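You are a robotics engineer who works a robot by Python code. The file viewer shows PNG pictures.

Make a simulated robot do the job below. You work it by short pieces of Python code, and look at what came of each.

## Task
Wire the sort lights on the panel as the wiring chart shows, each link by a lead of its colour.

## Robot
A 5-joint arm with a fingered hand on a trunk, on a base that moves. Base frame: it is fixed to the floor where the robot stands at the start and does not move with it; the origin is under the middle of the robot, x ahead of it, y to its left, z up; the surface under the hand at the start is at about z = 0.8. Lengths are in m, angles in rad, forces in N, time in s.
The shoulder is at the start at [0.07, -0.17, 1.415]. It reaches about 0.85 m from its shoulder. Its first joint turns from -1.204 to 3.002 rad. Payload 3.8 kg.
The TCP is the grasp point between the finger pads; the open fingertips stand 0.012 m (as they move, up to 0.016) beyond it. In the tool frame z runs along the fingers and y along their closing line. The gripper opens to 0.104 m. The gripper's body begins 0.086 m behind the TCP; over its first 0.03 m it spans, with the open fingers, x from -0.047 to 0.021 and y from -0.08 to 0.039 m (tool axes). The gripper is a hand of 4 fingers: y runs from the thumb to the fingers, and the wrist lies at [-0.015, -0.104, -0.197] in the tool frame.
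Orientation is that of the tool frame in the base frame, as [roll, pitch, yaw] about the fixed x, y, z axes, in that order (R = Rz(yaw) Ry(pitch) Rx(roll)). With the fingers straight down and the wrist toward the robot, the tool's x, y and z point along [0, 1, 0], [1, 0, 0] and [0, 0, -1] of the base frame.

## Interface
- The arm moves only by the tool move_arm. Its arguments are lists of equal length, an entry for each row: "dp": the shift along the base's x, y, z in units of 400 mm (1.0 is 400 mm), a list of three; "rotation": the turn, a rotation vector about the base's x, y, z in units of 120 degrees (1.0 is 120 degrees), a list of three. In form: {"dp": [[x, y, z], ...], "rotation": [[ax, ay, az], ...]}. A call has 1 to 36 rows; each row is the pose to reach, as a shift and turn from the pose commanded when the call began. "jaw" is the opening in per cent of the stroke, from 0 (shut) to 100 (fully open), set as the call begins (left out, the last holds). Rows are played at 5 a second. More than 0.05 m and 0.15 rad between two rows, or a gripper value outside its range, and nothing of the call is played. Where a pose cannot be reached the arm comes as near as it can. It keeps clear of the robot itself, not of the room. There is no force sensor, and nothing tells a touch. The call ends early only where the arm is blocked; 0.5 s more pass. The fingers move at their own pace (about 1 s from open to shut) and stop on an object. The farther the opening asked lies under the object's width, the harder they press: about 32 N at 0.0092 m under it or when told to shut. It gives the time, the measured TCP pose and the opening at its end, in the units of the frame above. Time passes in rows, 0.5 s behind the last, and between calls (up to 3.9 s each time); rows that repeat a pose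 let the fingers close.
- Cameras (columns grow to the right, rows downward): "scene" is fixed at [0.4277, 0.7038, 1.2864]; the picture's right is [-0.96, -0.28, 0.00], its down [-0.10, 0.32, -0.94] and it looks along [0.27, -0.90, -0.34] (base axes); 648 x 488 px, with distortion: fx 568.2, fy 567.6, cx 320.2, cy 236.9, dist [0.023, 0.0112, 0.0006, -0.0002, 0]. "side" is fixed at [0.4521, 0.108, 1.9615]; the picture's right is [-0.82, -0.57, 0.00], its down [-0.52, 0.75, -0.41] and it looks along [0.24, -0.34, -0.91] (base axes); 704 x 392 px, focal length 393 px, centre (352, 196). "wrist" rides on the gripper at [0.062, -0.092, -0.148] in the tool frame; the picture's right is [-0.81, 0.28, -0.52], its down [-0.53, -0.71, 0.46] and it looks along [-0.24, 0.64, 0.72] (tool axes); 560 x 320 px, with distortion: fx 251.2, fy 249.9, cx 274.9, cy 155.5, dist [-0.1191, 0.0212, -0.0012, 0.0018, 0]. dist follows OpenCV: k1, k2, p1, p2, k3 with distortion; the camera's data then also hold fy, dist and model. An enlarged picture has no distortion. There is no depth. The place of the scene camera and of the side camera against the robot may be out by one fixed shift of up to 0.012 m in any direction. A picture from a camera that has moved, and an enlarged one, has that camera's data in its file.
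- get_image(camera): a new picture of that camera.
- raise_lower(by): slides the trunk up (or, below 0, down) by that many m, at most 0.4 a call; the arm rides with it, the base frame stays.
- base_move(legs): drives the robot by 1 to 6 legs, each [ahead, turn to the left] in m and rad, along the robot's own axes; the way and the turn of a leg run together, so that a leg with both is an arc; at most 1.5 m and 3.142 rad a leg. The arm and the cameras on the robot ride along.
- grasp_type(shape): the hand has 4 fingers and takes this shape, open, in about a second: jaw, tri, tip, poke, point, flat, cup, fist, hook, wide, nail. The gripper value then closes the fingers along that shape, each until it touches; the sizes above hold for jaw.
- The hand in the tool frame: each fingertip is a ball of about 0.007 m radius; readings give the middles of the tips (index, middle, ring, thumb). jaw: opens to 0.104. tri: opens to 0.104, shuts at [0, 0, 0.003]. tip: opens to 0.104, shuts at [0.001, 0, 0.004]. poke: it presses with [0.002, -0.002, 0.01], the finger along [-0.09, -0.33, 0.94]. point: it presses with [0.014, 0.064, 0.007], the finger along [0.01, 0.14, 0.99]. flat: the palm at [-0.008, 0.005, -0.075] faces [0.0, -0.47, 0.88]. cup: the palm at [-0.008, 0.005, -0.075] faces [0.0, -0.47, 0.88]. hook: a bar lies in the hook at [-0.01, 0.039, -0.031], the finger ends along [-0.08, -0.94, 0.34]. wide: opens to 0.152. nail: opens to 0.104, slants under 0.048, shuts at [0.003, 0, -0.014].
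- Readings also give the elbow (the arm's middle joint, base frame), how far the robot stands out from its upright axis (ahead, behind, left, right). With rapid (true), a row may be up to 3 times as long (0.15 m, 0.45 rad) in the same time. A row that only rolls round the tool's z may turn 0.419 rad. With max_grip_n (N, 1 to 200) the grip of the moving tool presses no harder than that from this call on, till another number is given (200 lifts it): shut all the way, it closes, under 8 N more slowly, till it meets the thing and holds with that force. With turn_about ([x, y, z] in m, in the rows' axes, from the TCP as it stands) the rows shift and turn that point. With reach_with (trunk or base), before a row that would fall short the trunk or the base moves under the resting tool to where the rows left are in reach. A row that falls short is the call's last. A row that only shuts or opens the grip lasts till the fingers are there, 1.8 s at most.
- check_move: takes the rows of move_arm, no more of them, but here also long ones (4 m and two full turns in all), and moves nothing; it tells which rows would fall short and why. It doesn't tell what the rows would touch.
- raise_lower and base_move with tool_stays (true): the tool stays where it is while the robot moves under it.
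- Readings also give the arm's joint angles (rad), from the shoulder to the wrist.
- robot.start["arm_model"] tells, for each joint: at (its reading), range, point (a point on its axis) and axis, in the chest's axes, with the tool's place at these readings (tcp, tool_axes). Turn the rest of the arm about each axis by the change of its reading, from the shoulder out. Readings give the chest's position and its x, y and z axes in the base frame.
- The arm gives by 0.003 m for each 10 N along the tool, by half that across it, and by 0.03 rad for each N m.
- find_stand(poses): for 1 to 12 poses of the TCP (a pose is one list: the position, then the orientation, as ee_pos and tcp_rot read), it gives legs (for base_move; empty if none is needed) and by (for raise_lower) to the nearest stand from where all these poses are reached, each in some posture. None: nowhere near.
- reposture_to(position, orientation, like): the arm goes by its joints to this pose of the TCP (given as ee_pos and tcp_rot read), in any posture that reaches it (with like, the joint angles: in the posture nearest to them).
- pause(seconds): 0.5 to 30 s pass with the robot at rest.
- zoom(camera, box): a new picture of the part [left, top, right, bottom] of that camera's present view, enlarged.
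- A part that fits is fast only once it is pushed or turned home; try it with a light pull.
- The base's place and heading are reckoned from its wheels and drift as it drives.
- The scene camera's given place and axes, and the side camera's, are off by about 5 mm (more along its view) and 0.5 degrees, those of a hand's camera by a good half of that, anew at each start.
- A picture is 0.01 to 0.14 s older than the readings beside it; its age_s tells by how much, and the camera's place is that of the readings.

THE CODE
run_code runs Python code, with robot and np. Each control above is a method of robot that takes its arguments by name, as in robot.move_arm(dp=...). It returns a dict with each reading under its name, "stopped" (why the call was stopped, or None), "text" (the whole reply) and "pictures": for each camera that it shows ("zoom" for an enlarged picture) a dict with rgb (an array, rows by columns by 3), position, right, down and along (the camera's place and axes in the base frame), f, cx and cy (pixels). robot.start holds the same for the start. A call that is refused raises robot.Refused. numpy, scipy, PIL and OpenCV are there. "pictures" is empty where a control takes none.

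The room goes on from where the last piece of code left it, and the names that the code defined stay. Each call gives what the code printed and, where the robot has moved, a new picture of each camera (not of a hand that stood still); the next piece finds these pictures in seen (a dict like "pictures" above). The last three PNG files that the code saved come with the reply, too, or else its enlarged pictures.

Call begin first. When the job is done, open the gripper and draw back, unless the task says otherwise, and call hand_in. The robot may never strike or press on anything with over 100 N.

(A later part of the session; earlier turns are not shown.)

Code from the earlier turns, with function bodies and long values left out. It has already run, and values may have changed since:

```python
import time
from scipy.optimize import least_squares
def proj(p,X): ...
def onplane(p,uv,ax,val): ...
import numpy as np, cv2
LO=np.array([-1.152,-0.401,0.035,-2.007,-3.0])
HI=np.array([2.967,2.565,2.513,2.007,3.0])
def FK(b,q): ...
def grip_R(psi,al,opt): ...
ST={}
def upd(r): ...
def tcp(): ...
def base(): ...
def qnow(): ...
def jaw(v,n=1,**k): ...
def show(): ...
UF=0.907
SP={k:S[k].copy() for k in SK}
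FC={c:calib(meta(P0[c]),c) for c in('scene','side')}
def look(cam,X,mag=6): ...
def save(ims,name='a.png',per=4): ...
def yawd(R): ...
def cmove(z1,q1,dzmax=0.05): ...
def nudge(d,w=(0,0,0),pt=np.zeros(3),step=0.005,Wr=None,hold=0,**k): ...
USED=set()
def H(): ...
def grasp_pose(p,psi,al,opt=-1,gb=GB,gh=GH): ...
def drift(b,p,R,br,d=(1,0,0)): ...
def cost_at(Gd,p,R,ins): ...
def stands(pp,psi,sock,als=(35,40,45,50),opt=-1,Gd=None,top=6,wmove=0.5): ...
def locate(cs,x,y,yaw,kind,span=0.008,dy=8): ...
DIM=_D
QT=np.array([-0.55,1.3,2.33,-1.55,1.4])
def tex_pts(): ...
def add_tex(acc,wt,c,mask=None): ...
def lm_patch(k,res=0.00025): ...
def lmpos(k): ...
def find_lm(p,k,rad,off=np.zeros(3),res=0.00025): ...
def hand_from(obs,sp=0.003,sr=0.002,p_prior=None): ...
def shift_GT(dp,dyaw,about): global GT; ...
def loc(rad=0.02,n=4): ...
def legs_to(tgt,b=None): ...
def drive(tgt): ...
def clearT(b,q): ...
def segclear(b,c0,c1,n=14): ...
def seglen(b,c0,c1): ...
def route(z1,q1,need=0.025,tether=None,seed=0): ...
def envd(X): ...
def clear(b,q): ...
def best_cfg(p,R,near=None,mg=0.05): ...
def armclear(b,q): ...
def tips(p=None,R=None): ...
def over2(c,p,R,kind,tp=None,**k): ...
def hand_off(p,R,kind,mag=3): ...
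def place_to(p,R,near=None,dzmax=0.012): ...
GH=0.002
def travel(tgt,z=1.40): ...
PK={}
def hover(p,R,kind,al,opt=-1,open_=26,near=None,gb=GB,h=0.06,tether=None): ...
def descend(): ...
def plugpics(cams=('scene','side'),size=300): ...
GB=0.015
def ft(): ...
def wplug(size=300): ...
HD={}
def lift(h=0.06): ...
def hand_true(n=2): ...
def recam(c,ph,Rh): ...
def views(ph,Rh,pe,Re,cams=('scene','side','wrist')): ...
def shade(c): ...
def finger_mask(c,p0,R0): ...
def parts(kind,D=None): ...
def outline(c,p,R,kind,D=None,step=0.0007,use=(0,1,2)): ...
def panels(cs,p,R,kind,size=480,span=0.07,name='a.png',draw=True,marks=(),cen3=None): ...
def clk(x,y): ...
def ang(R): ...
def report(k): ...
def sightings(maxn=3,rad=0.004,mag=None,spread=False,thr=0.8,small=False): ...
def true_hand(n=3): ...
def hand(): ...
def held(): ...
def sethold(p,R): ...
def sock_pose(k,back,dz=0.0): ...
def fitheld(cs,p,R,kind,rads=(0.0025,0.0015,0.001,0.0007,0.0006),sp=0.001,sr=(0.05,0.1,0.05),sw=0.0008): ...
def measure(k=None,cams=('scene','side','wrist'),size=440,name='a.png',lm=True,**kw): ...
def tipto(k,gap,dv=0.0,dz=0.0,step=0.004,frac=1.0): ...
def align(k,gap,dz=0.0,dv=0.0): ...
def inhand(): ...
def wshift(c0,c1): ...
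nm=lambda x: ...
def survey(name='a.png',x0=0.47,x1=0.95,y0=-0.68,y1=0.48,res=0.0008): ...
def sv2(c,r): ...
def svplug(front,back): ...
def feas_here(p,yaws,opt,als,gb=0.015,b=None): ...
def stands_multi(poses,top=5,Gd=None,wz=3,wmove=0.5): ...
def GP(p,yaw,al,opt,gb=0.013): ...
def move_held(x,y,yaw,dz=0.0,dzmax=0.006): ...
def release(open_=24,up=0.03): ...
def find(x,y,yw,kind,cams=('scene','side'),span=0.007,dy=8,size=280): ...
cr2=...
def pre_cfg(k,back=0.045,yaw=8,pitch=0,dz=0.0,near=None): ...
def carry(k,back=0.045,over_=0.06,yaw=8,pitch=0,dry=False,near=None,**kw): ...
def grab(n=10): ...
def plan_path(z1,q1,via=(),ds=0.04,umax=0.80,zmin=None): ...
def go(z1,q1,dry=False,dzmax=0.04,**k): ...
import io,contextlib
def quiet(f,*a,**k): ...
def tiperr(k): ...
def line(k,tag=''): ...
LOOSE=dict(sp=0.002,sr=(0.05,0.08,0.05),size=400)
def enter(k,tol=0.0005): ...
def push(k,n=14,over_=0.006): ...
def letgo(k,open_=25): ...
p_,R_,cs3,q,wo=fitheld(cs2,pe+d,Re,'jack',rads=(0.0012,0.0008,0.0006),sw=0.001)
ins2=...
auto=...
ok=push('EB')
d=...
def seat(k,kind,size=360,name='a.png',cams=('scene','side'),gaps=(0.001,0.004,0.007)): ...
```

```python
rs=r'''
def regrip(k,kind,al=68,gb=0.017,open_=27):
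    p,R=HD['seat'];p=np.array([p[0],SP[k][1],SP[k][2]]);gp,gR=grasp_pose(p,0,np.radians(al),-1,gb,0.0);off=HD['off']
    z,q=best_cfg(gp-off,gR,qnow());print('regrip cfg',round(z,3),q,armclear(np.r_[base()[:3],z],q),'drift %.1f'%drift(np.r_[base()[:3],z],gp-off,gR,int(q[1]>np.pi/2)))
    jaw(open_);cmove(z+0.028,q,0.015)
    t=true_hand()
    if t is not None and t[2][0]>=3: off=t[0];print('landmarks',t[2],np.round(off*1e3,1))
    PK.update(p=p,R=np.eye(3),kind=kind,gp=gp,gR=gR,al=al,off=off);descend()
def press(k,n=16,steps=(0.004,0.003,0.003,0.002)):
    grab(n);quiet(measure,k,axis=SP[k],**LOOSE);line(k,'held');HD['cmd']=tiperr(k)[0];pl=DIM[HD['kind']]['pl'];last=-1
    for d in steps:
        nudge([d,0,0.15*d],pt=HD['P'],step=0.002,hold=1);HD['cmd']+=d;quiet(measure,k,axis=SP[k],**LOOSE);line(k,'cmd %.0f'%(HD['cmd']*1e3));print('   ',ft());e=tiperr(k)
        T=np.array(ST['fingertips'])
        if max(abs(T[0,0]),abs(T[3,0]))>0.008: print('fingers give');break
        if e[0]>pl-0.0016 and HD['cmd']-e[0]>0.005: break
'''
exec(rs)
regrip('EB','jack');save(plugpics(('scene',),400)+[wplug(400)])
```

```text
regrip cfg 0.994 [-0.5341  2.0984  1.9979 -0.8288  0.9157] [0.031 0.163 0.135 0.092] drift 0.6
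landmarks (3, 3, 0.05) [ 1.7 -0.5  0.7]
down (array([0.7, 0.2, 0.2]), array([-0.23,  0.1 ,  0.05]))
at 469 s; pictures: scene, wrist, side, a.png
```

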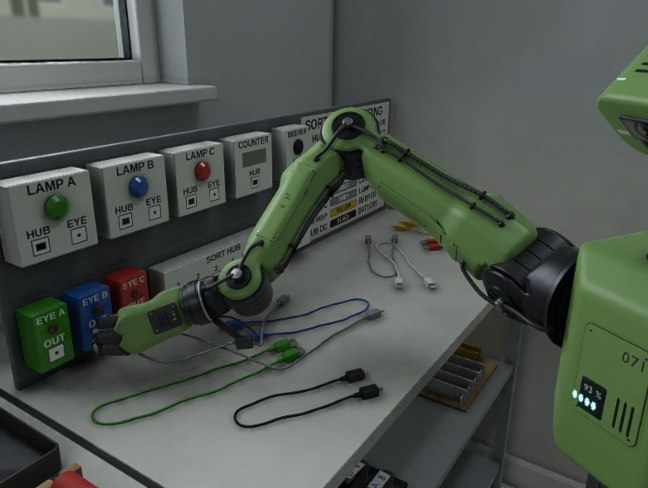

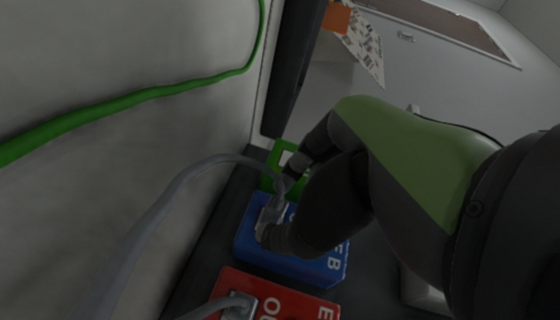

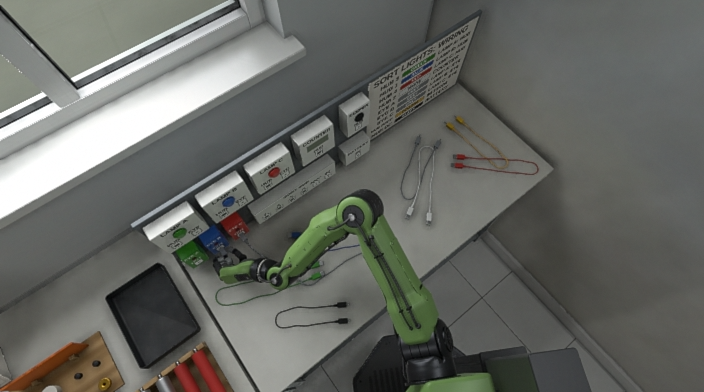

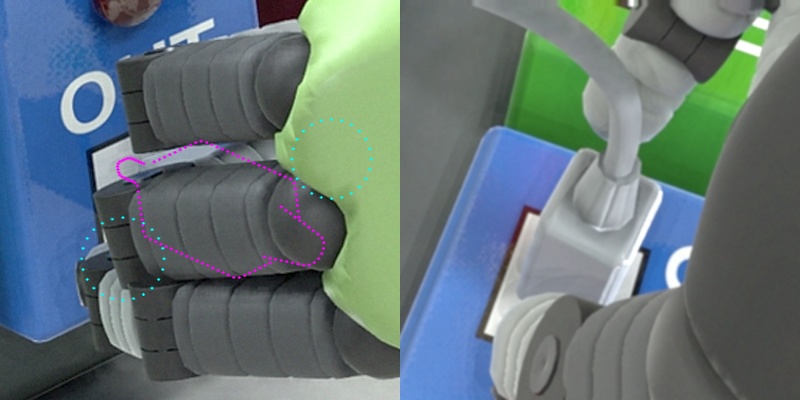

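```python
LOOSE['cams']=('side','wrist');press('EB');LOOSE.pop('cams')
```

```text
w 8.7 index [ 2.4 11.   4.7] thumb [ -0.7 -13.6   3. ]
held tip [9.5 0.4 0.1] face -4.5 yaw 1.6 nose-up 0.4 roll -2.1 | [ 0.3 -1.3  0.3] [-2.2 -0.5  1.5] ['34/47(pin 0)', '64/73(pin 0)']  
cmd 13 tip [9.5 0.4 0.2] face -4.5 yaw 1.4 nose-up 1.4 roll -2.9 | [-0.6  0.   0.1] [-0.7 -1.  -0.3] ['32/60(pin 0)', '71/76(pin 0)']  
    w 8.6 index [ 2.4 11.   4.7] thumb [  1.3 -14.9   2.7]
cmd 16 tip [9.7 0.4 0.3] face -4.3 yaw 0.8 nose-up 2.2 roll -1.8 | [-1.2 -0.7 -0.1] [ 1.3 -0.9 -0.6] ['40/61(pin 0)', '72/76(pin 0)']  
    w 8.7 index [ 2.4 11.   4.7] thumb [  2.3 -13.8   2.7]
cmd 19 tip [9.9 0.3 0.3] face -4.1 yaw -0.2 nose-up 2.2 roll 0.2 | [-0.1 -0.5 -0.5] [ 2. -0. -1.] ['32/47(pin 0)', '63/80(pin 0)']  
    w 8.7 index [ 2.4 11.   4.7] thumb [  2.7 -13.5   2.9]
cmd 21 tip [14.2 -0.   0.2] face 0.3 yaw -0.1 nose-up 1.6 roll -1.0 | [ 0.3  0.3 -0.4] [-1.2  0.6  0.1] ['22/31(pin 0)', '57/80(pin 0)']  
    w 8.7 index [ 2.4 11.   4.7] thumb [  2.7 -13.5   2.9]
at 476 s; pictures: scene, wrist, side, a.png
```

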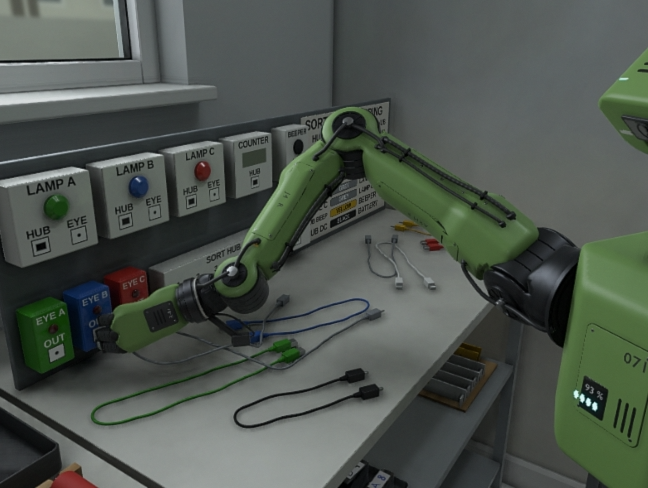

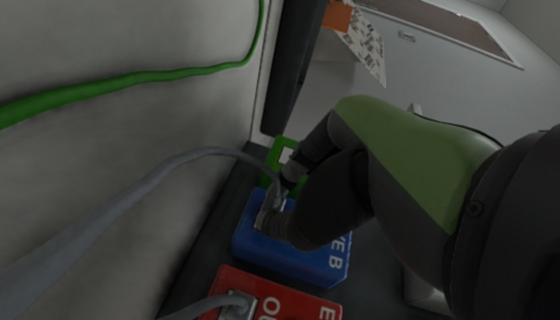

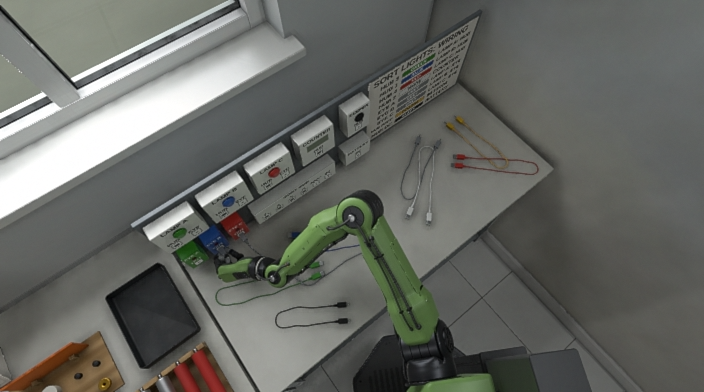

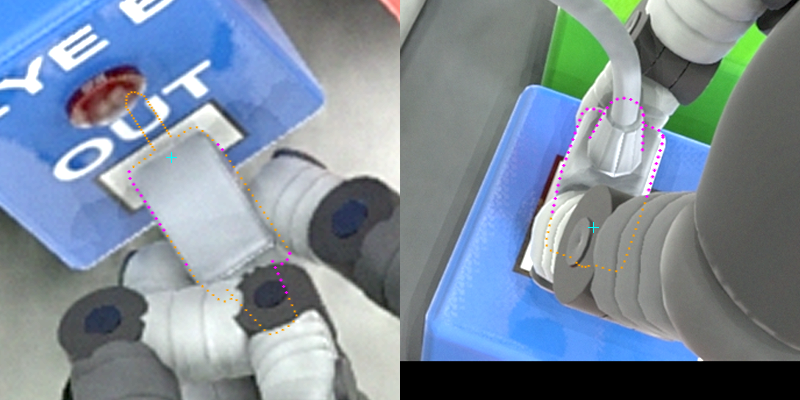

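```python
letgo('EB');lift(0.04)
ims=seat('EB','jack',name=None,cams=('scene','side'))+seat('EC','jack',name=None,cams=('scene',));save(ims)
```

```text
EB face [-1.   0.1 -0.1] yaw 0.2 nose-up 1.4 roll 1.7 ['100/109(pin 0)', '28/43(pin 0)']
EC face [-0.5 -0.   0. ] yaw 0.6 nose-up 0.5 roll 0.1 ['105/109(pin 0)']
at 483 s; pictures: scene, wrist, side, a.png
```

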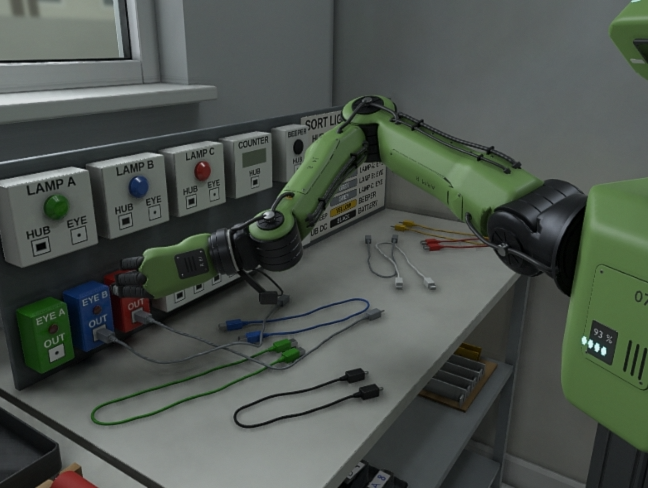

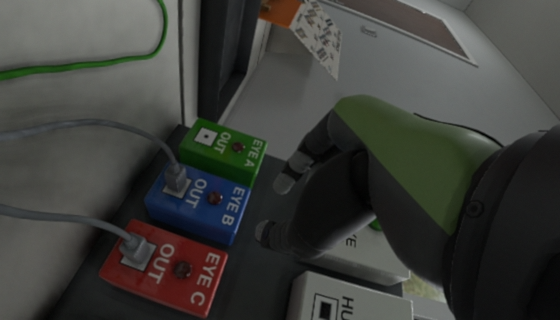

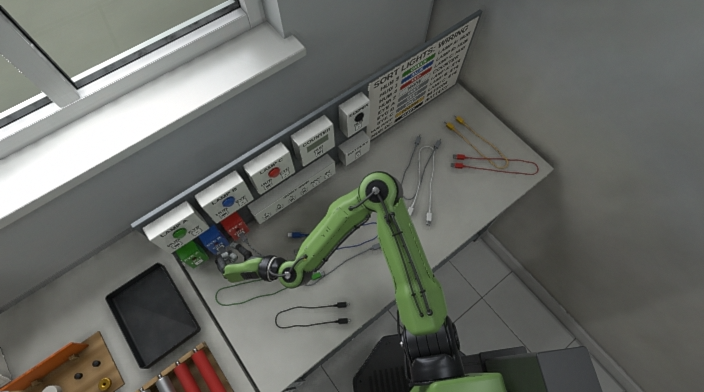

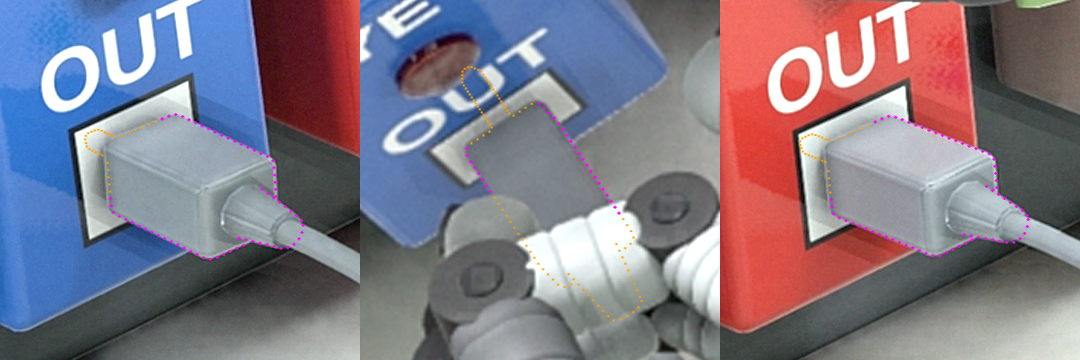

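```python
auto=auto.replace("-tiperr(k)[0]-0.002)","-tiperr(k)[0]-0.004)");exec(auto)
go(1.36,QT);survey(y0=-0.3,res=0.0007,x0=0.52)
print(onplane(FC['scene'],(286,297),2,0.807),onplane(FC['scene'],(276,305),2,0.807))
```

```text
[ 0.8144 -0.0067  0.807 ] [0.8088 0.0318 0.807 ]
at 506 s; pictures: scene, wrist, side, a.png
```

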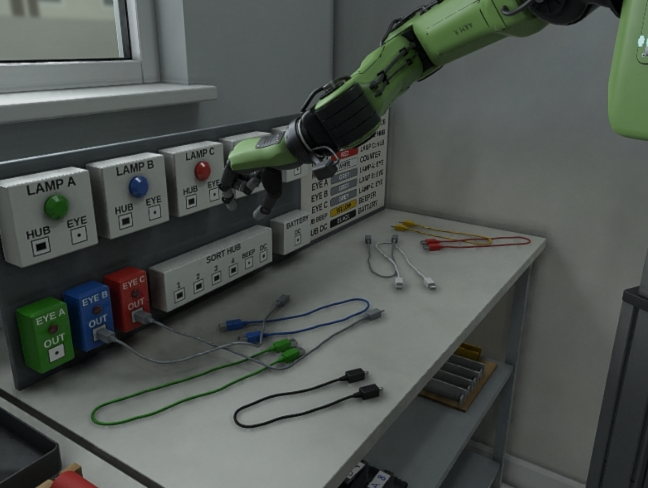

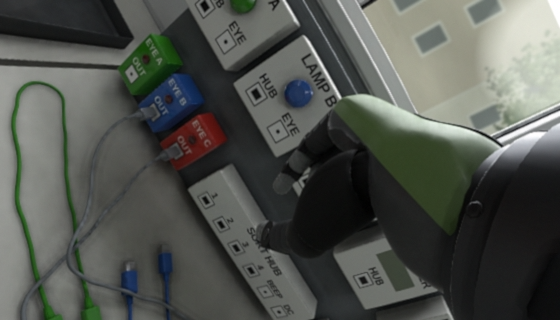

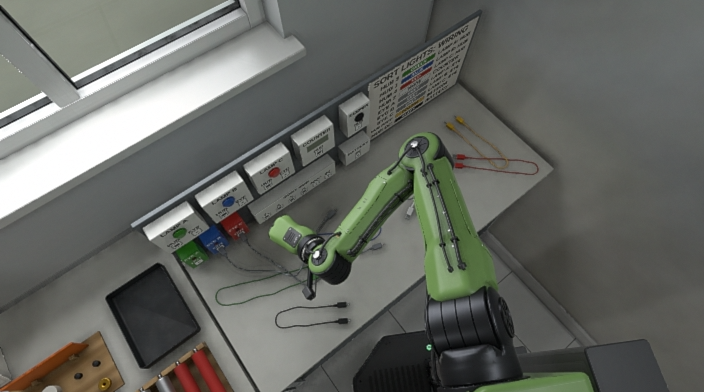

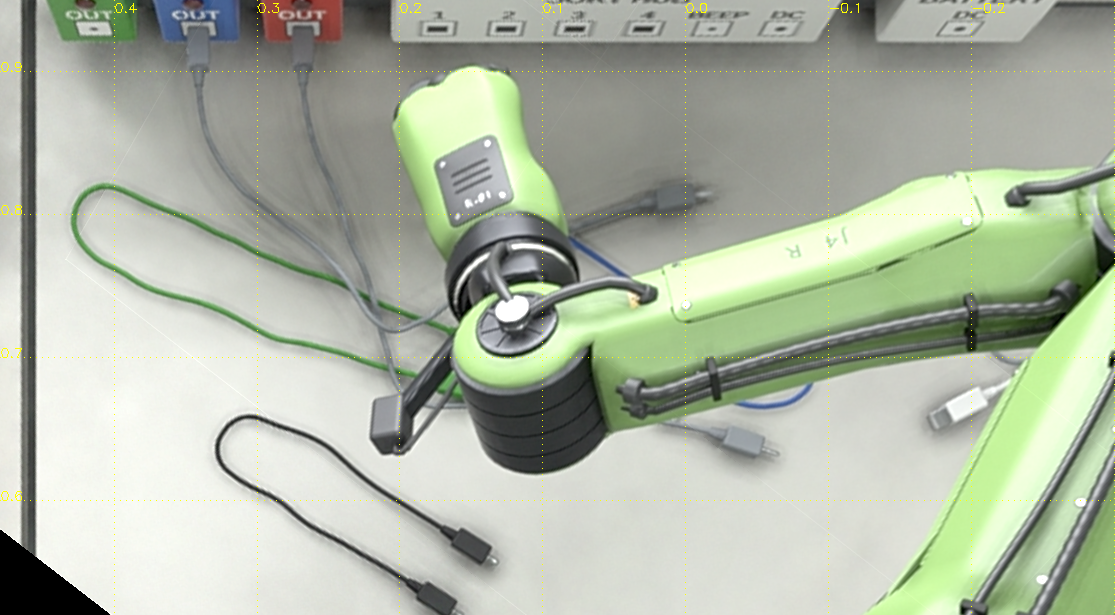

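```python
x,y,yw=svplug((690,195),(640,202))
p,R,ims=find(x,y,yw,'jack');save(ims)
stands(p,np.radians(yawd(R)),'LB_eye',als=(50,),top=5);
```

```text
plug [ 0.8126 -0.0046  0.807 ] -80.8 [0.84, 0.36]
2.16 al 50 stand 0.14 -0.12 85 | pick z 1.28 q [-0.19  0.89  1.28 -1.63  0.94] | plug z 1.42 q [-0.39  1.19  1.31 -0.39  0.41] drift 1.6
2.23 al 50 stand 0.14 -0.03 75 | pick z 1.26 q [-0.29  0.94  1.51 -1.66  0.91] | plug z 1.43 q [-0.39  1.16  1.43 -0.35  0.3 ] drift 1.9
2.45 al 50 stand 0.18 0.09 60 | pick z 1.21 q [-0.42  1.03  1.88 -1.75  0.88] | plug z 1.41 q [-0.46  1.19  1.71 -0.39  0.21] drift 2.3
2.49 al 50 stand 0.18 -0.24 95 | pick z 1.27 q [-0.05  0.87  1.17 -1.74  0.94] | plug z 1.47 q [-0.09  0.96  1.03 -0.4   0.16] drift 1.1
2.63 al 50 stand 0.14 0.03 70 | pick z 1.26 q [-0.37  0.97  1.57 -1.61  0.93] | plug z 1.46 q [-0.36  1.05  1.38 -0.24  0.14] drift 2.0
2.93 al 50 stand 0.17 0.09 60 (here) | pick z 1.20 q [-0.39  1.03  1.86 -1.75  0.86] | plug z 1.39 q [-0.48  1.27  1.73 -0.4   0.3 ] drift 2.7
at 506 s; pictures: a.png
```

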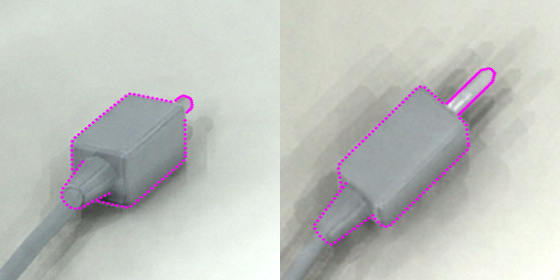

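```python
st2=r'''
_us=(0.13,0.175);_vs=np.arange(-0.36,0.7,0.03);_ts=np.radians(np.arange(-30,121,5))
def stands2(pp,psi,sock,als=(50,),top=4,opt=-1,wmove=0.4,al2=66,here=True):
    b=base();out=[]
    for pos in ([(u,v) for u in _us for v in _vs],[tuple(b[:2])]):
        Gd=np.array([(u,v,t) for u,v in pos for t in _ts]);nt=len(_ts)
        C3,s3=cost_at(Gd,*grasp_pose(SP[sock]-[0.003,0,0],0,np.radians(al2),-1,0.017,0),True)
        for al in als:
            C1,s1=cost_at(Gd,*grasp_pose(pp,psi,np.radians(al),opt,GB,GH),False);C2,s2=cost_at(Gd,*grasp_pose(SP[sock]-[0.008,0,0],0,np.radians(al-3),opt,GB,GH),True)
            for i in s1:
                if clear(np.r_[Gd[i],s1[i][0]],s1[i][1])<-0.001 or s1[i][0]>1.46 or s1[i][0]<0.94: C1[i]=np.inf
            for i in s2:
                if i not in s3 or s3[i][2]!=s2[i][2] or s3[i][0]<0.94 or np.abs(s3[i][1]-s2[i][1]).max()>0.9 or s2[i][1][0]>0.8: C2[i]=np.inf
            for j,(u,v) in enumerate(pos):
                a=C1[j*nt:(j+1)*nt];c=(C2+0.4*C3)[j*nt:(j+1)*nt];d=np.abs(_ts[:,None]-_ts[None,:]);M=a[:,None]+c[None,:]+0.8*d+0.25*(d>0)
                i1,i2=np.unravel_index(np.argmin(M),M.shape)
                if np.isfinite(M[i1,i2]): out.append((M[i1,i2]+wmove*2*np.hypot(u-b[0],v-b[1]),al,u,v,_ts[i1],_ts[i2],s1[j*nt+i1],s2[j*nt+i2],s3[j*nt+i2],len(pos)==1))
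    out.sort(key=lambda x:x[0])
    for n,x in enumerate(out):
        if n<top or x[9]: print('%.2f al %d at %.3f %.2f%s pick %.0f z %.2f q %s | plug %.0f z %.2f q %s drift %.1f | z2 %.2f'%(x[0],x[1],x[2],x[3],' (here)' if x[9] else '',np.degrees(x[4]),x[6][0],x[6][1].round(2),np.degrees(x[5]),x[7][0],x[7][1].round(2),drift(np.r_[x[2],x[3],x[5],x[7][0]],*grasp_pose(SP[sock]-[0.008,0,0],0,np.radians(x[1]-3),opt,GB,GH),x[7][2]),x[8][0]))
    return out
def plan_path(z1,q1,via=(),ds=0.04,umax=0.80,zmin=None,th=None):
    b=base();th1=b[2] if th is None else np.radians(th);c0=np.r_[b[3],qnow(),b[2]];c1=np.r_[z1,q1,th1];B=lambda c:np.r_[b[:2],c[6],c[0]];F=lambda c:FK(B(c),c[1:6]);CL=lambda c:clear(B(c),c[1:6])
    p0=F(c0)[0];p1=F(c1)[0];via=[np.array(v,float) for v in via]
    if not via and np.linalg.norm(p1-p0)>0.12:
        for s in(0.25,0.75):
            m=p0+(p1-p0)*s;m[0]=min(m[0],umax);m[2]=max(m[2],zmin or 0.87);via.append(m)
    P=np.array([p0]+via+[p1]);L=np.r_[0,np.cumsum(np.linalg.norm(np.diff(P,axis=0),axis=1)+1e-6)];dth=th1-b[2]
    n=int(max(2,np.ceil(L[-1]/ds),np.ceil(np.abs(c1-c0)[1:6].max()/0.2),np.ceil(abs(c1[0]-c0[0])/0.03),np.ceil(abs(dth)/0.04)));out=[];d=np.zeros(6);Wt=np.array([5,1,1,1,1.3,1.3])
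    for i in range(1,n):
        s=i/n;X=np.array([np.interp(s*L[-1],L,P[:,j]) for j in range(3)]);ref=(c0+(c1-c0)*s)[:6];t=b[2]+dth*min(1,i/(n-1))
        def f(c):
            c7=np.r_[c,t];return np.r_[(F(c7)[0]-X)*100,(c-ref)*Wt,max(0,0.03-CL(c7))*150*min(1,5*s,5*(1-s))]
        lo=np.r_[0.93,LO+0.06];hi=np.r_[1.483,HI-0.06]
        c=least_squares(f,np.clip(ref+d,lo+1e-4,hi-1e-4),bounds=(lo,hi),max_nfev=20).x;d=c-ref;out.append(np.r_[c,t])
    out.append(c1);cs=[c0]+out
    cl=min(min(CL(a+(e-a)*0.5),CL(e),CL(np.r_[a[:6],e[6]])) for a,e in zip(cs[:-1],cs[1:]))
    return out,cl,np.array([F(c)[0] for c in out]),min(CL(c0),CL(c1)),[int(np.degrees(np.arccos(-F(c)[1][2,2]))) for c in out]
def go(z1,q1,dry=False,dzmax=0.04,**k):
    cs,cl,P,ce,lean=plan_path(z1,q1,**k)
    if dry or cl<min(0.018,ce-0.002):
        print('clear %.3f'%cl);print(P.T.round(2));print('lean',lean)
        if not dry: raise RuntimeError('path not clear')
        return True
    for c in cs:
        if k.get('th') is not None and abs(c[6]-base()[2])>0.012:
            r=upd(robot.base_move(legs=[[0,float(c[6]-base()[2])]]))
            if r['stopped']: print('STOPPED',r['stopped']);return False
        if not cmove(c[0],c[1:6],dzmax): return False
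    return True
@contextlib.contextmanager
def as_heading(th):
    """plan as if the base stood at this heading"""
    global base
    old=base
    if th is not None:
        b=old();b[2]=np.radians(th);base=lambda:b.copy()
    try: yield
    finally: base=old
def carry(k,back=0.045,over_=0.06,yaw=8,pitch=0,dry=False,near=None,th=None,**kw):
    with as_heading(th): z,q=pre_cfg(k,back,yaw,pitch,near=near)
    print('pre',round(z,3),q);o=min(over_,1.484-z)
    ok=go(z+o,q,dry=dry,th=th,**kw)
    if ok and not dry:
        if th is not None:
            if loc(0.008,3): HD['off']=np.zeros(3)
            z,q=pre_cfg(k,back,yaw,pitch,near=q)
        ok=cmove(z,q,0.02)
    return ok
'''
exec(st2)
t0=time.time();stands2(p,np.radians(yawd(R)),'LB_eye');print(time.time()-t0)
```

```text
1.79 al 50 at 0.175 -0.12 pick 85 z 1.28 q [-0.26  0.88  1.42 -1.73  0.99] | plug 70 z 1.28 q [-0.84  2.12  1.67 -0.52  1.34] drift 0.8 | z2 1.20
1.80 al 50 at 0.175 -0.06 pick 80 z 1.28 q [-0.35  0.9   1.53 -1.71  1.01] | plug 60 z 1.24 q [-0.76  2.25  1.77 -0.47  1.35] drift 0.8 | z2 1.16
1.82 al 50 at 0.175 -0.09 pick 85 z 1.31 q [-0.33  0.86  1.39 -1.65  1.05] | plug 65 z 1.26 q [-0.81  2.18  1.73 -0.5   1.34] drift 0.8 | z2 1.18
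1.84 al 50 at 0.175 -0.15 pick 90 z 1.31 q [-0.23  0.84  1.26 -1.65  1.02] | plug 75 z 1.30 q [-0.88  2.05  1.61 -0.52  1.34] drift 0.8 | z2 1.22
2.22 al 50 at 0.174 0.09 (here) pick 60 z 1.21 q [-0.4   1.03  1.85 -1.74  0.87] | plug 45 z 1.19 q [-0.57  2.23  1.89 -0.3   1.16] drift 1.4 | z2 1.10
2.475372314453125
at 506 s; pictures: none, as the robot has not moved
```

```python
save(hover(p,R,'jack',50))
```

```text
pick cfg 1.206 [-0.3999  1.0337  1.8587 -1.7422  0.8647] [0.022 0.165 0.113 0.093]
landmarks (7, 7, 0.02) [-1.2 -0.7  0. ]
off [-0.3769 -1.1507  0.4734] [0.78] (array([-1.2,  0.2,  1.2]), array([-0.14, -0.  ,  0.05]))
at 518 s; pictures: scene, wrist, side, a.png
```

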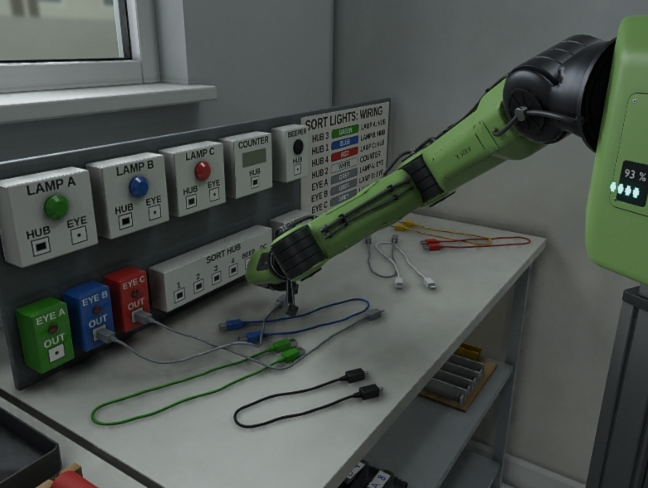

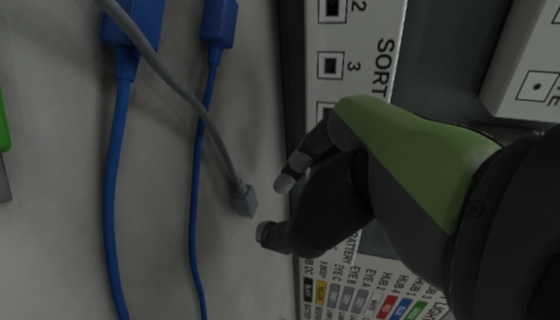

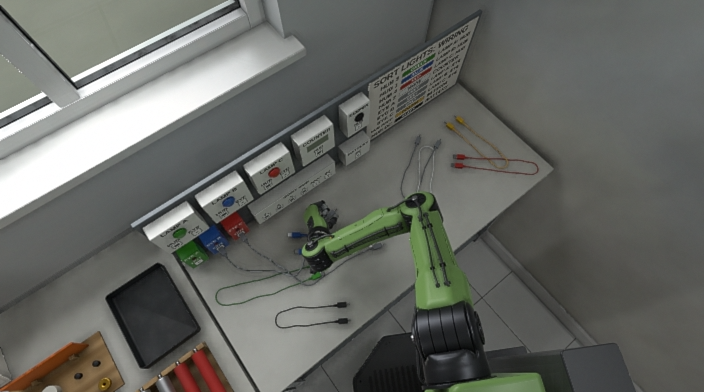

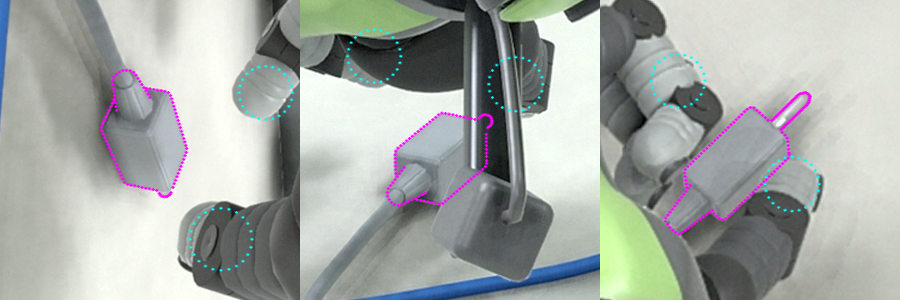

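```python
WIDE=dict(sp=0.002,sr=(0.08,0.18,0.08),rads=(0.004,0.003,0.002,0.0012,0.0008,0.0006),size=400)
descend();grab(10);lift(0.07)
carry('LB_eye',over_=0.0,th=45,yaw=6,pitch=5,via=[(0.79,0.08,0.96),(0.80,0.19,1.02)]);print(ft());show()
measure('LB_eye',**WIDE);print(inhand())
```

```text
down (array([-0.1,  0.5, -0. ]), array([-0.12, -0.49,  0.12]))
w 11.0 index [ 0.9 12.5  4.6] thumb [  0.7 -12.3   3.1]
pre 1.173 [-0.4376  2.0502  2.0853 -0.4465  0.8526]
loc (10, 11, 0.08) shift [ 1.2 -0.9  0.4] [ 0.01 -0.07 -0.21]
w 10.7 index [ 0.9 11.   4.5] thumb [  0.2 -14.2   3.5]
tcp [0.8427 0.2108 1.0152] base [0.1732 0.0878 1.1704] hd 44.7 q [-0.438  2.051  2.084 -0.433  0.852] w 0.0107
landmarks (14, 14, 0.06) off [-0.3  0.8  0.6] [-0.04 -0.15  0.2 ]
moved in hand [-0.2 -0.5  0.9] [ 2.1 -5.9 -0.8] ['104/121(pin 47)', '93/101(pin 72)', '70/86(pin 0)'] wrist off [ 0.2 -0.   0.3]
tip-socket (u,v,z) mm [-32.9   0.7  -0.4] face [-46.6  -0.6  -3.1] yaw 5.4 nose-up 10.9 roll 1.2
P [-8.3 -0.6 15.9]  yaw -1.1 nose-up 5.9 roll 0.9
at 552 s; pictures: scene, wrist, side, a.png
```

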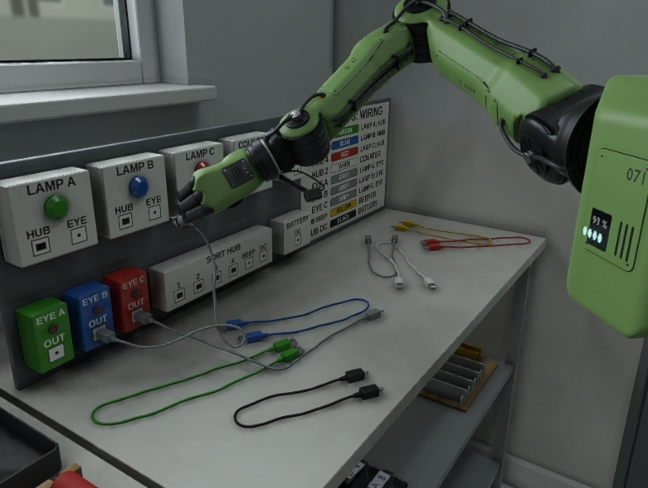

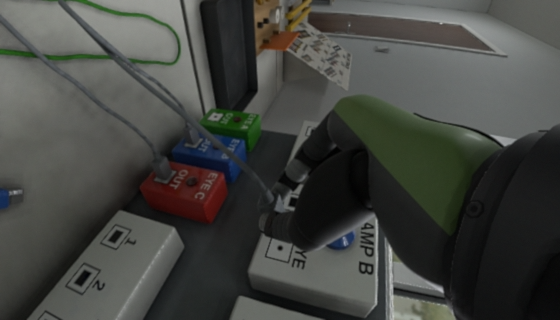

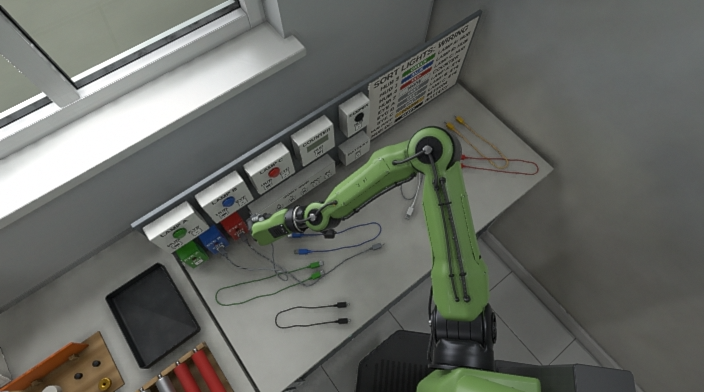

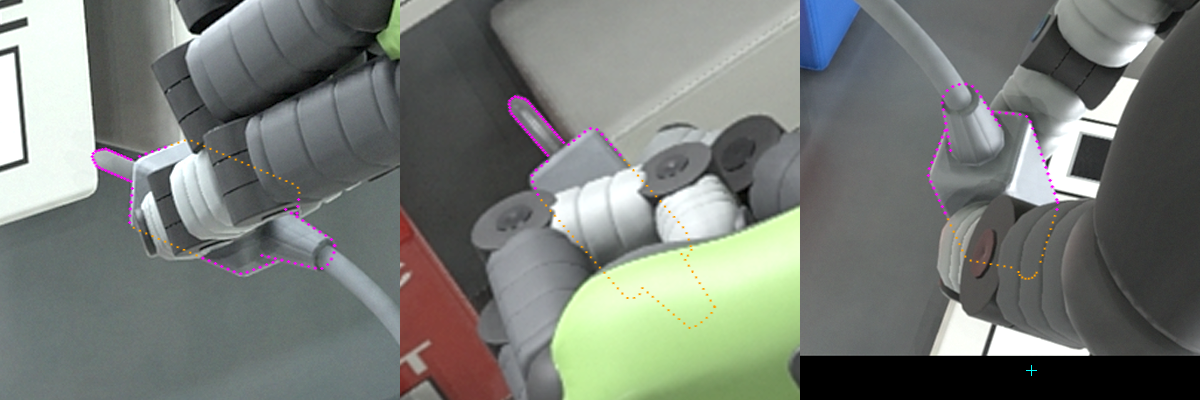

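```python
pi_src=r'''
def to_catch(k,depth=0.0105):
    if not enter(k): print('NOT ENTERED');return False
    d=depth-HD['cmd'];nudge([d,0,0.0004],pt=HD['P'],step=0.002,hold=1);HD['cmd']+=d;quiet(measure,k,axis=SP[k],**LOOSE);line(k,'catch');print(ft())
    return tiperr(k)[0]>0.006
def unhand(k):
    jaw(26,4);nudge([-0.012,0,0.012],step=0.006);lift(0.02);USED.add(k)
def home(k,kind,al=66,steps=(0.004,0.003,0.003,0.002,0.002,0.002)):
    regrip(k,kind,al);LOOSE['cams']=('side','wrist')
    try: press(k,steps=steps)
    finally: LOOSE.pop('cams')
    return tiperr(k)[0]>DIM[kind]['pl']-0.002
'''
exec(pi_src)
k='LB_eye'
if to_catch(k): unhand(k);seat(k,'jack',cams=('scene','side','wrist'),size=320)
```

```text
aligned tip [-7.7 -0.1  0.4] face -21.6 yaw 1.6 nose-up 2.1 roll 0.6 | [-0.3  0.1  0.5] [-0.8 -1.2  0.9] ['74/93(pin 17)', '24/28(pin 24)', '77/91(pin 0)']  LM
near tip [-3.2 -0.5 -0.1] face -17.2 yaw 0.3 nose-up 0.5 roll 0.0 | [-0.3 -0.2  0.1] [-0.8  0.1  0.2] ['73/82(pin 3)', '17/17(pin 17)', '77/89(pin 0)']  LM
near tip [-3.1  0.1  0.6] face -17.1 yaw 0.2 nose-up 0.1 roll -0.2 | [ 0.3  0.1 -0.2] [-0.4  0.1 -0.1] ['77/85(pin 6)', '14/14(pin 14)', '78/88(pin 0)']  LM
entered tip [ 2.4 -0.3 -0. ] face -11.6 yaw -2.0 nose-up -0.0 roll -1.9 | [-0.5 -0.6  0.3] [-1.1 -0.5 -1.4] ['68/79(pin 0)', '0/0(pin 0)', '82/88(pin 0)']  LM
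catch tip [ 7.1 -0.1  0.4] face -6.9 yaw -0.8 nose-up 0.4 roll -0.1 | [-0.4  0.5  0.1] [ 1.9 -0.6  1.1] ['62/77(pin 0)', '0/0(pin 0)', '75/88(pin 0)']  LM
w 12.0 index [ 0.9 11.   4.5] thumb [  1.5 -13.7   3.1]
LB_eye face [-6.6 -0.2 -0.6] yaw 0.8 nose-up 2.0 roll 0.6 ['99/115(pin 0)', '0/0(pin 0)', '96/108(pin 0)']
at 567 s; pictures: scene, wrist, side, a.png
```

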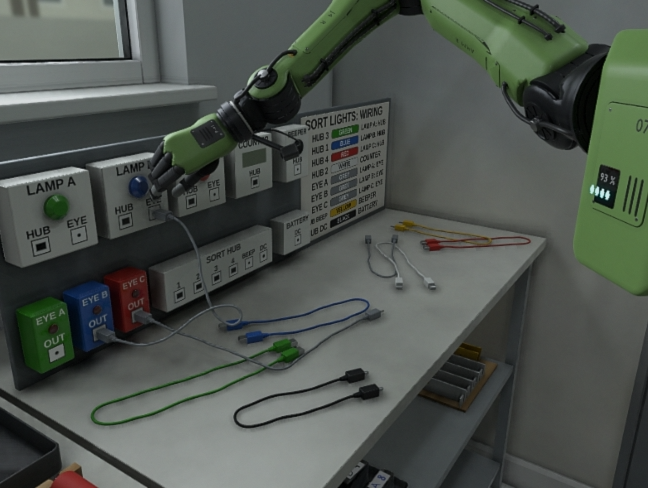

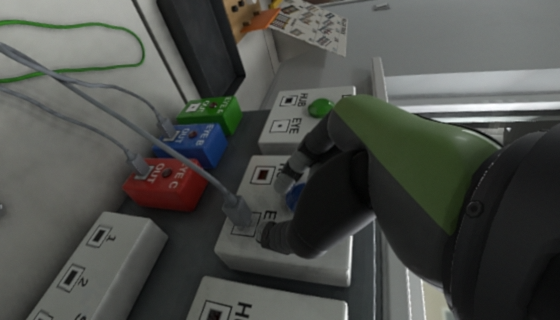

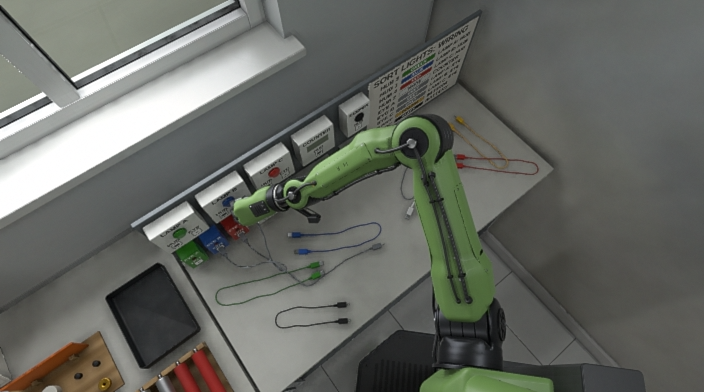

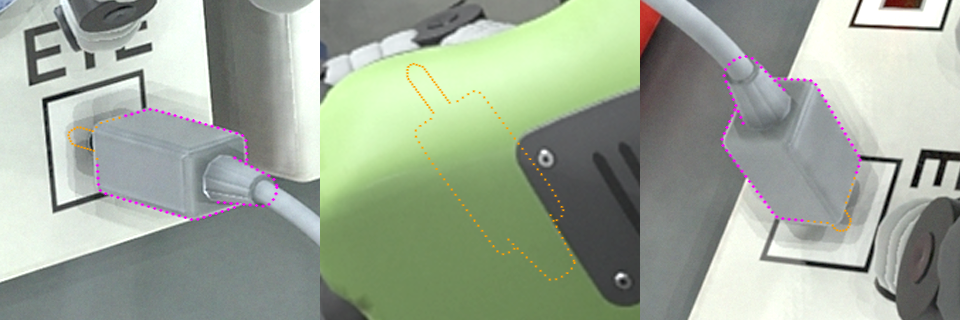

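```python
ok=home(k,'jack');print(ok)
if ok: letgo(k);lift(0.02);seat(k,'jack',size=320)
```

```text
regrip cfg 1.1 [-0.3938  2.195   2.0593 -0.5938  0.9181] [0.021 0.262 0.166 0.132] drift 1.1
landmarks (12, 12, 0.06) [-0.9  0.1  0.8]
down (array([-0.3, -0.7, -0.1]), array([-0.13, -0.12, -0.23]))
w 7.4 index [ 1.4 11.8  3.6] thumb [  0.5 -12.    2.6]
held tip [7.8 0.1 0.2] face -6.2 yaw 0.1 nose-up 2.4 roll 1.3 | [0.3 0.3 0.9] [ 1.3 -2.3 -0.2] ['31/48(pin 1)', '63/83(pin 0)']  LM
cmd 12 tip [7.9 0.1 0.2] face -6.1 yaw -0.8 nose-up 2.0 roll 1.9 | [-0.6 -0.3 -0.4] [ 0.7  0.2 -0.9] ['28/47(pin 1)', '64/79(pin 0)']  LM
    w 7.5 index [ 1.4 11.8  3.6] thumb [  0.5 -12.    2.6]
cmd 15 tip [ 8.5 -0.   0.1] face -5.5 yaw -1.9 nose-up 2.2 roll 2.5 | [-0.5 -0.6 -0.2] [ 0.4 -0.  -1.2] ['24/41(pin 0)', '65/84(pin 0)']  LM
    w 7.6 index [ 1.4 11.8  3.6] thumb [  1.3 -12.    2.5]
cmd 18 tip [ 9.6 -0.2  0. ] face -4.3 yaw -3.0 nose-up 1.6 roll 3.0 | [-0.3 -0.5 -0.2] [ 0.9 -0.  -0.8] ['17/29(pin 0)', '63/77(pin 0)']  LM
    w 8.0 index [ 0.7 11.   3.3] thumb [  1.3 -12.    2.5]
cmd 20 tip [12.6 -0.4  0.1] face -1.4 yaw -1.9 nose-up 0.9 roll 2.8 | [-0.6 -0.1 -0.2] [-0.2  0.7  1.1] ['14/21(pin 0)', '67/87(pin 0)']  LM
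    w 8.1 index [ 0.7 11.   3.3] thumb [  1.3 -12.    2.5]
True
LB_eye face [-0.6  0.2  0. ] yaw 0.4 nose-up 0.3 roll 0.7 ['92/108(pin 0)', '32/51(pin 0)']
at 594 s; pictures: scene, wrist, side, a.png
```

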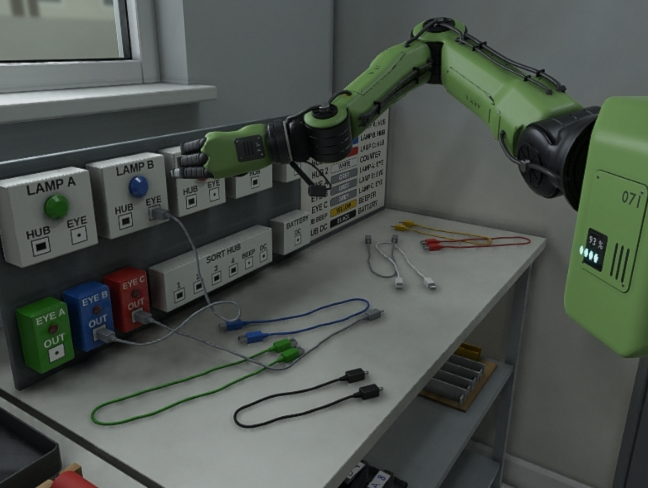

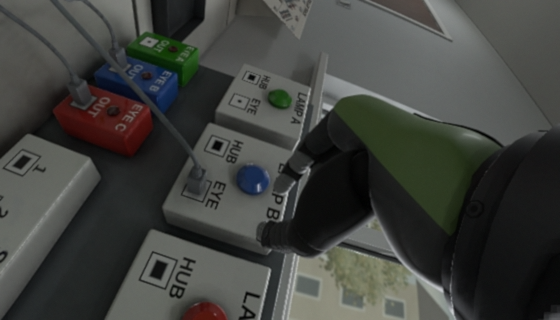

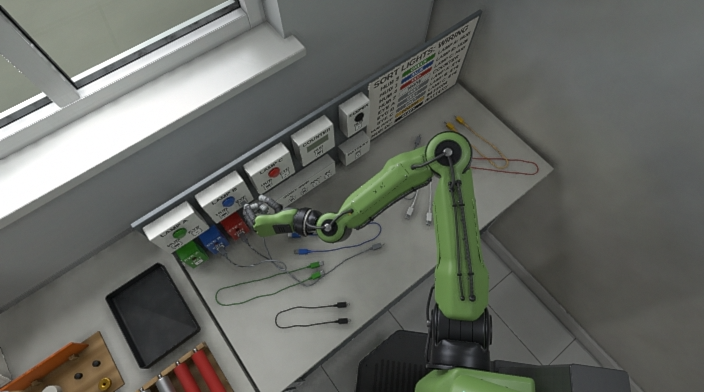

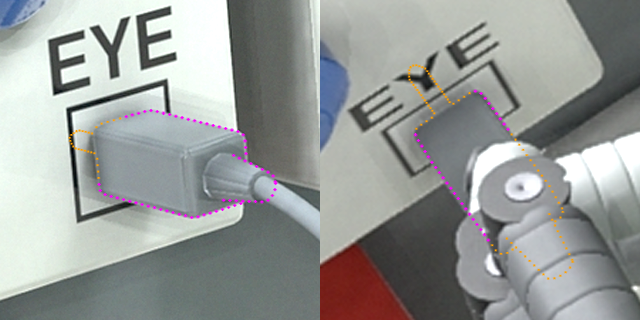

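```python
go(1.40,QT);survey(y0=-0.2,y1=0.42,res=0.0007,x0=0.58,name='b.png')
pf,Rf,ims=find(0.775,0.155,45,'usb',('scene',),0.01,12);pb,Rb,i2=find(0.835,0.142,45,'usb',('scene',),0.01,12);save(ims+i2)
stands2(pf,np.radians(yawd(Rf)),'LB_hub',top=3);stands2(pb,np.radians(yawd(Rb)),'H1',top=3);
```

```text
plug [0.7721 0.1587 0.807 ] 54.3 [0.94]
plug [0.8294 0.1453 0.807 ] 53.1 [0.78]
1.25 al 50 at 0.175 -0.03 pick 65 z 1.22 q [-0.74  1.36  1.55  0.53 -0.11] | plug 65 z 1.27 q [-0.8   2.17  1.73 -0.5   1.32] drift 0.8 | z2 1.18
1.29 al 50 at 0.175 -0.06 pick 70 z 1.24 q [-0.73  1.29  1.5   0.52 -0.12] | plug 70 z 1.29 q [-0.83  2.1   1.68 -0.52  1.32] drift 0.8 | z2 1.20
1.31 al 50 at 0.175 -0.09 pick 70 z 1.21 q [-0.7   1.35  1.56  0.45 -0.05] | plug 70 z 1.28 q [-0.91  2.23  1.62 -0.49  1.46] drift 0.8 | z2 1.21
1.76 al 50 at 0.174 0.09 (here) pick 40 z 1.05 q [-0.57  1.83  1.78  0.66  0.14] | plug 50 z 1.20 q [-0.63  2.27  1.86 -0.37  1.25] drift 1.0 | z2 1.11
1.35 al 50 at 0.175 -0.06 pick 55 z 1.04 q [-0.52  1.79  1.61  0.6   0.3 ] | plug 55 z 1.06 q [-0.7   2.3   1.81 -0.42  1.33] drift 0.8 | z2 0.97
1.49 al 50 at 0.175 -0.15 pick 65 z 1.06 q [-0.54  1.72  1.56  0.5   0.32] | plug 65 z 1.10 q [-0.85  2.28  1.68 -0.48  1.45] drift 0.8 | z2 1.03
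1.56 al 50 at 0.175 -0.09 pick 60 z 1.08 q [-0.57  1.71  1.58  0.55  0.25] | plug 60 z 1.08 q [-0.75  2.22  1.78 -0.47  1.32] drift 0.8 | z2 1.00
3.19 al 50 at 0.174 0.09 (here) pick 45 z 1.08 q [-0.62  1.74  1.52  0.82  0.11] | plug 45 z 1.07 q [-0.57  2.03  1.9  -0.32  0.96] drift 2.1 | z2 0.99
at 613 s; pictures: scene, wrist, side, b.png, a.png
```

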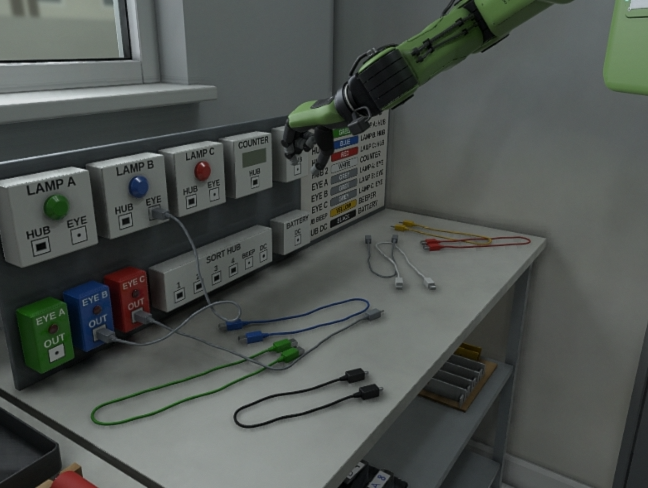

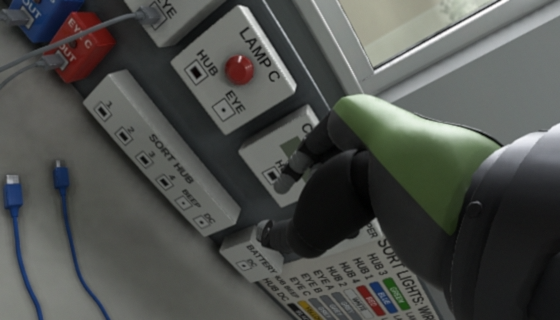

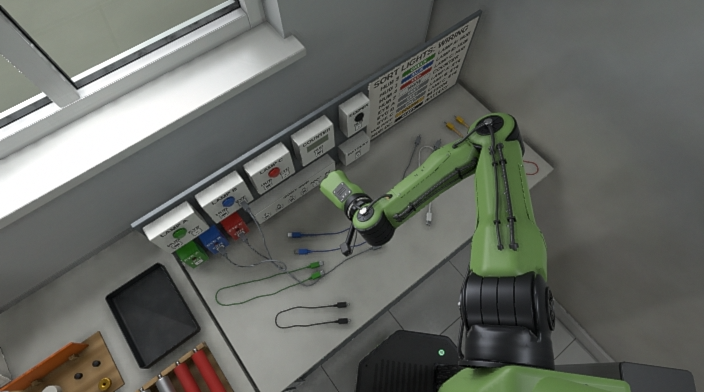

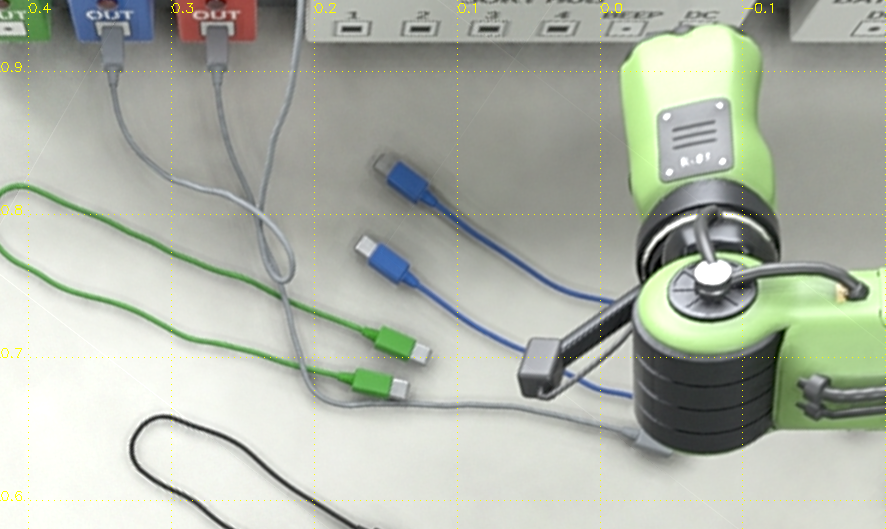

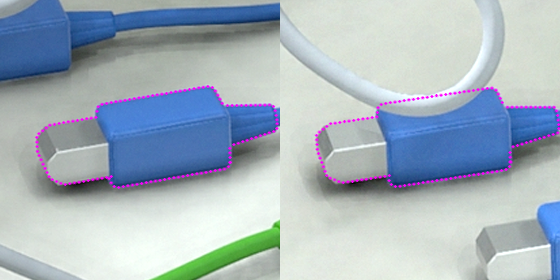

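```python
travel((0.172,-0.05,68))
pf,Rf,ims=find(*pf[:2],yawd(Rf),'usb',('scene',),0.003,4)
stands(pf,np.radians(yawd(Rf)),'LB_hub',als=(50,),Gd=np.zeros((0,3)))
save(hover(pf,Rf,'usb',50,near=np.array([-0.73,1.3,1.5,0.5,-0.1])))
```

```text
legs [[0.0, 0.773], [-0.137, 0.0], [0.0, -0.366]]
loc (17, 17, 0.05) shift [-0.7  4.8  0.3] [-0.22  0.08  0.63]
loc (14, 14, 0.02) shift [0.  0.1 0.3] [-0.23  0.08 -0.01]
tcp [0.7369 0.114  1.0794] base [ 0.1725 -0.0492  1.4005] hd 68.1 q [-0.536  1.283  2.332 -1.56   1.377] w 0.0273
plug [0.7721 0.1588 0.807 ] 54.3 [0.94]
1.12 al 50 stand 0.17 -0.05 68 (here) | pick z 1.23 q [-0.74  1.32  1.52  0.53 -0.11] | plug z 1.27 q [-0.8   2.12  1.72 -0.57  1.28] drift 0.7
pick cfg 1.229 [-0.7325  1.3214  1.5155  0.5249 -0.1068] [0.022 0.183 0.112 0.089]
landmarks (9, 9, 0.05) [1.8 2.  0.9]
off [0.4916 0.5646 0.788 ] [0.79] (array([-2.4, -1.1, -3.4]), array([-0.08, -0.15, -0.05]))
at 640 s; pictures: scene, wrist, side, a.png
```

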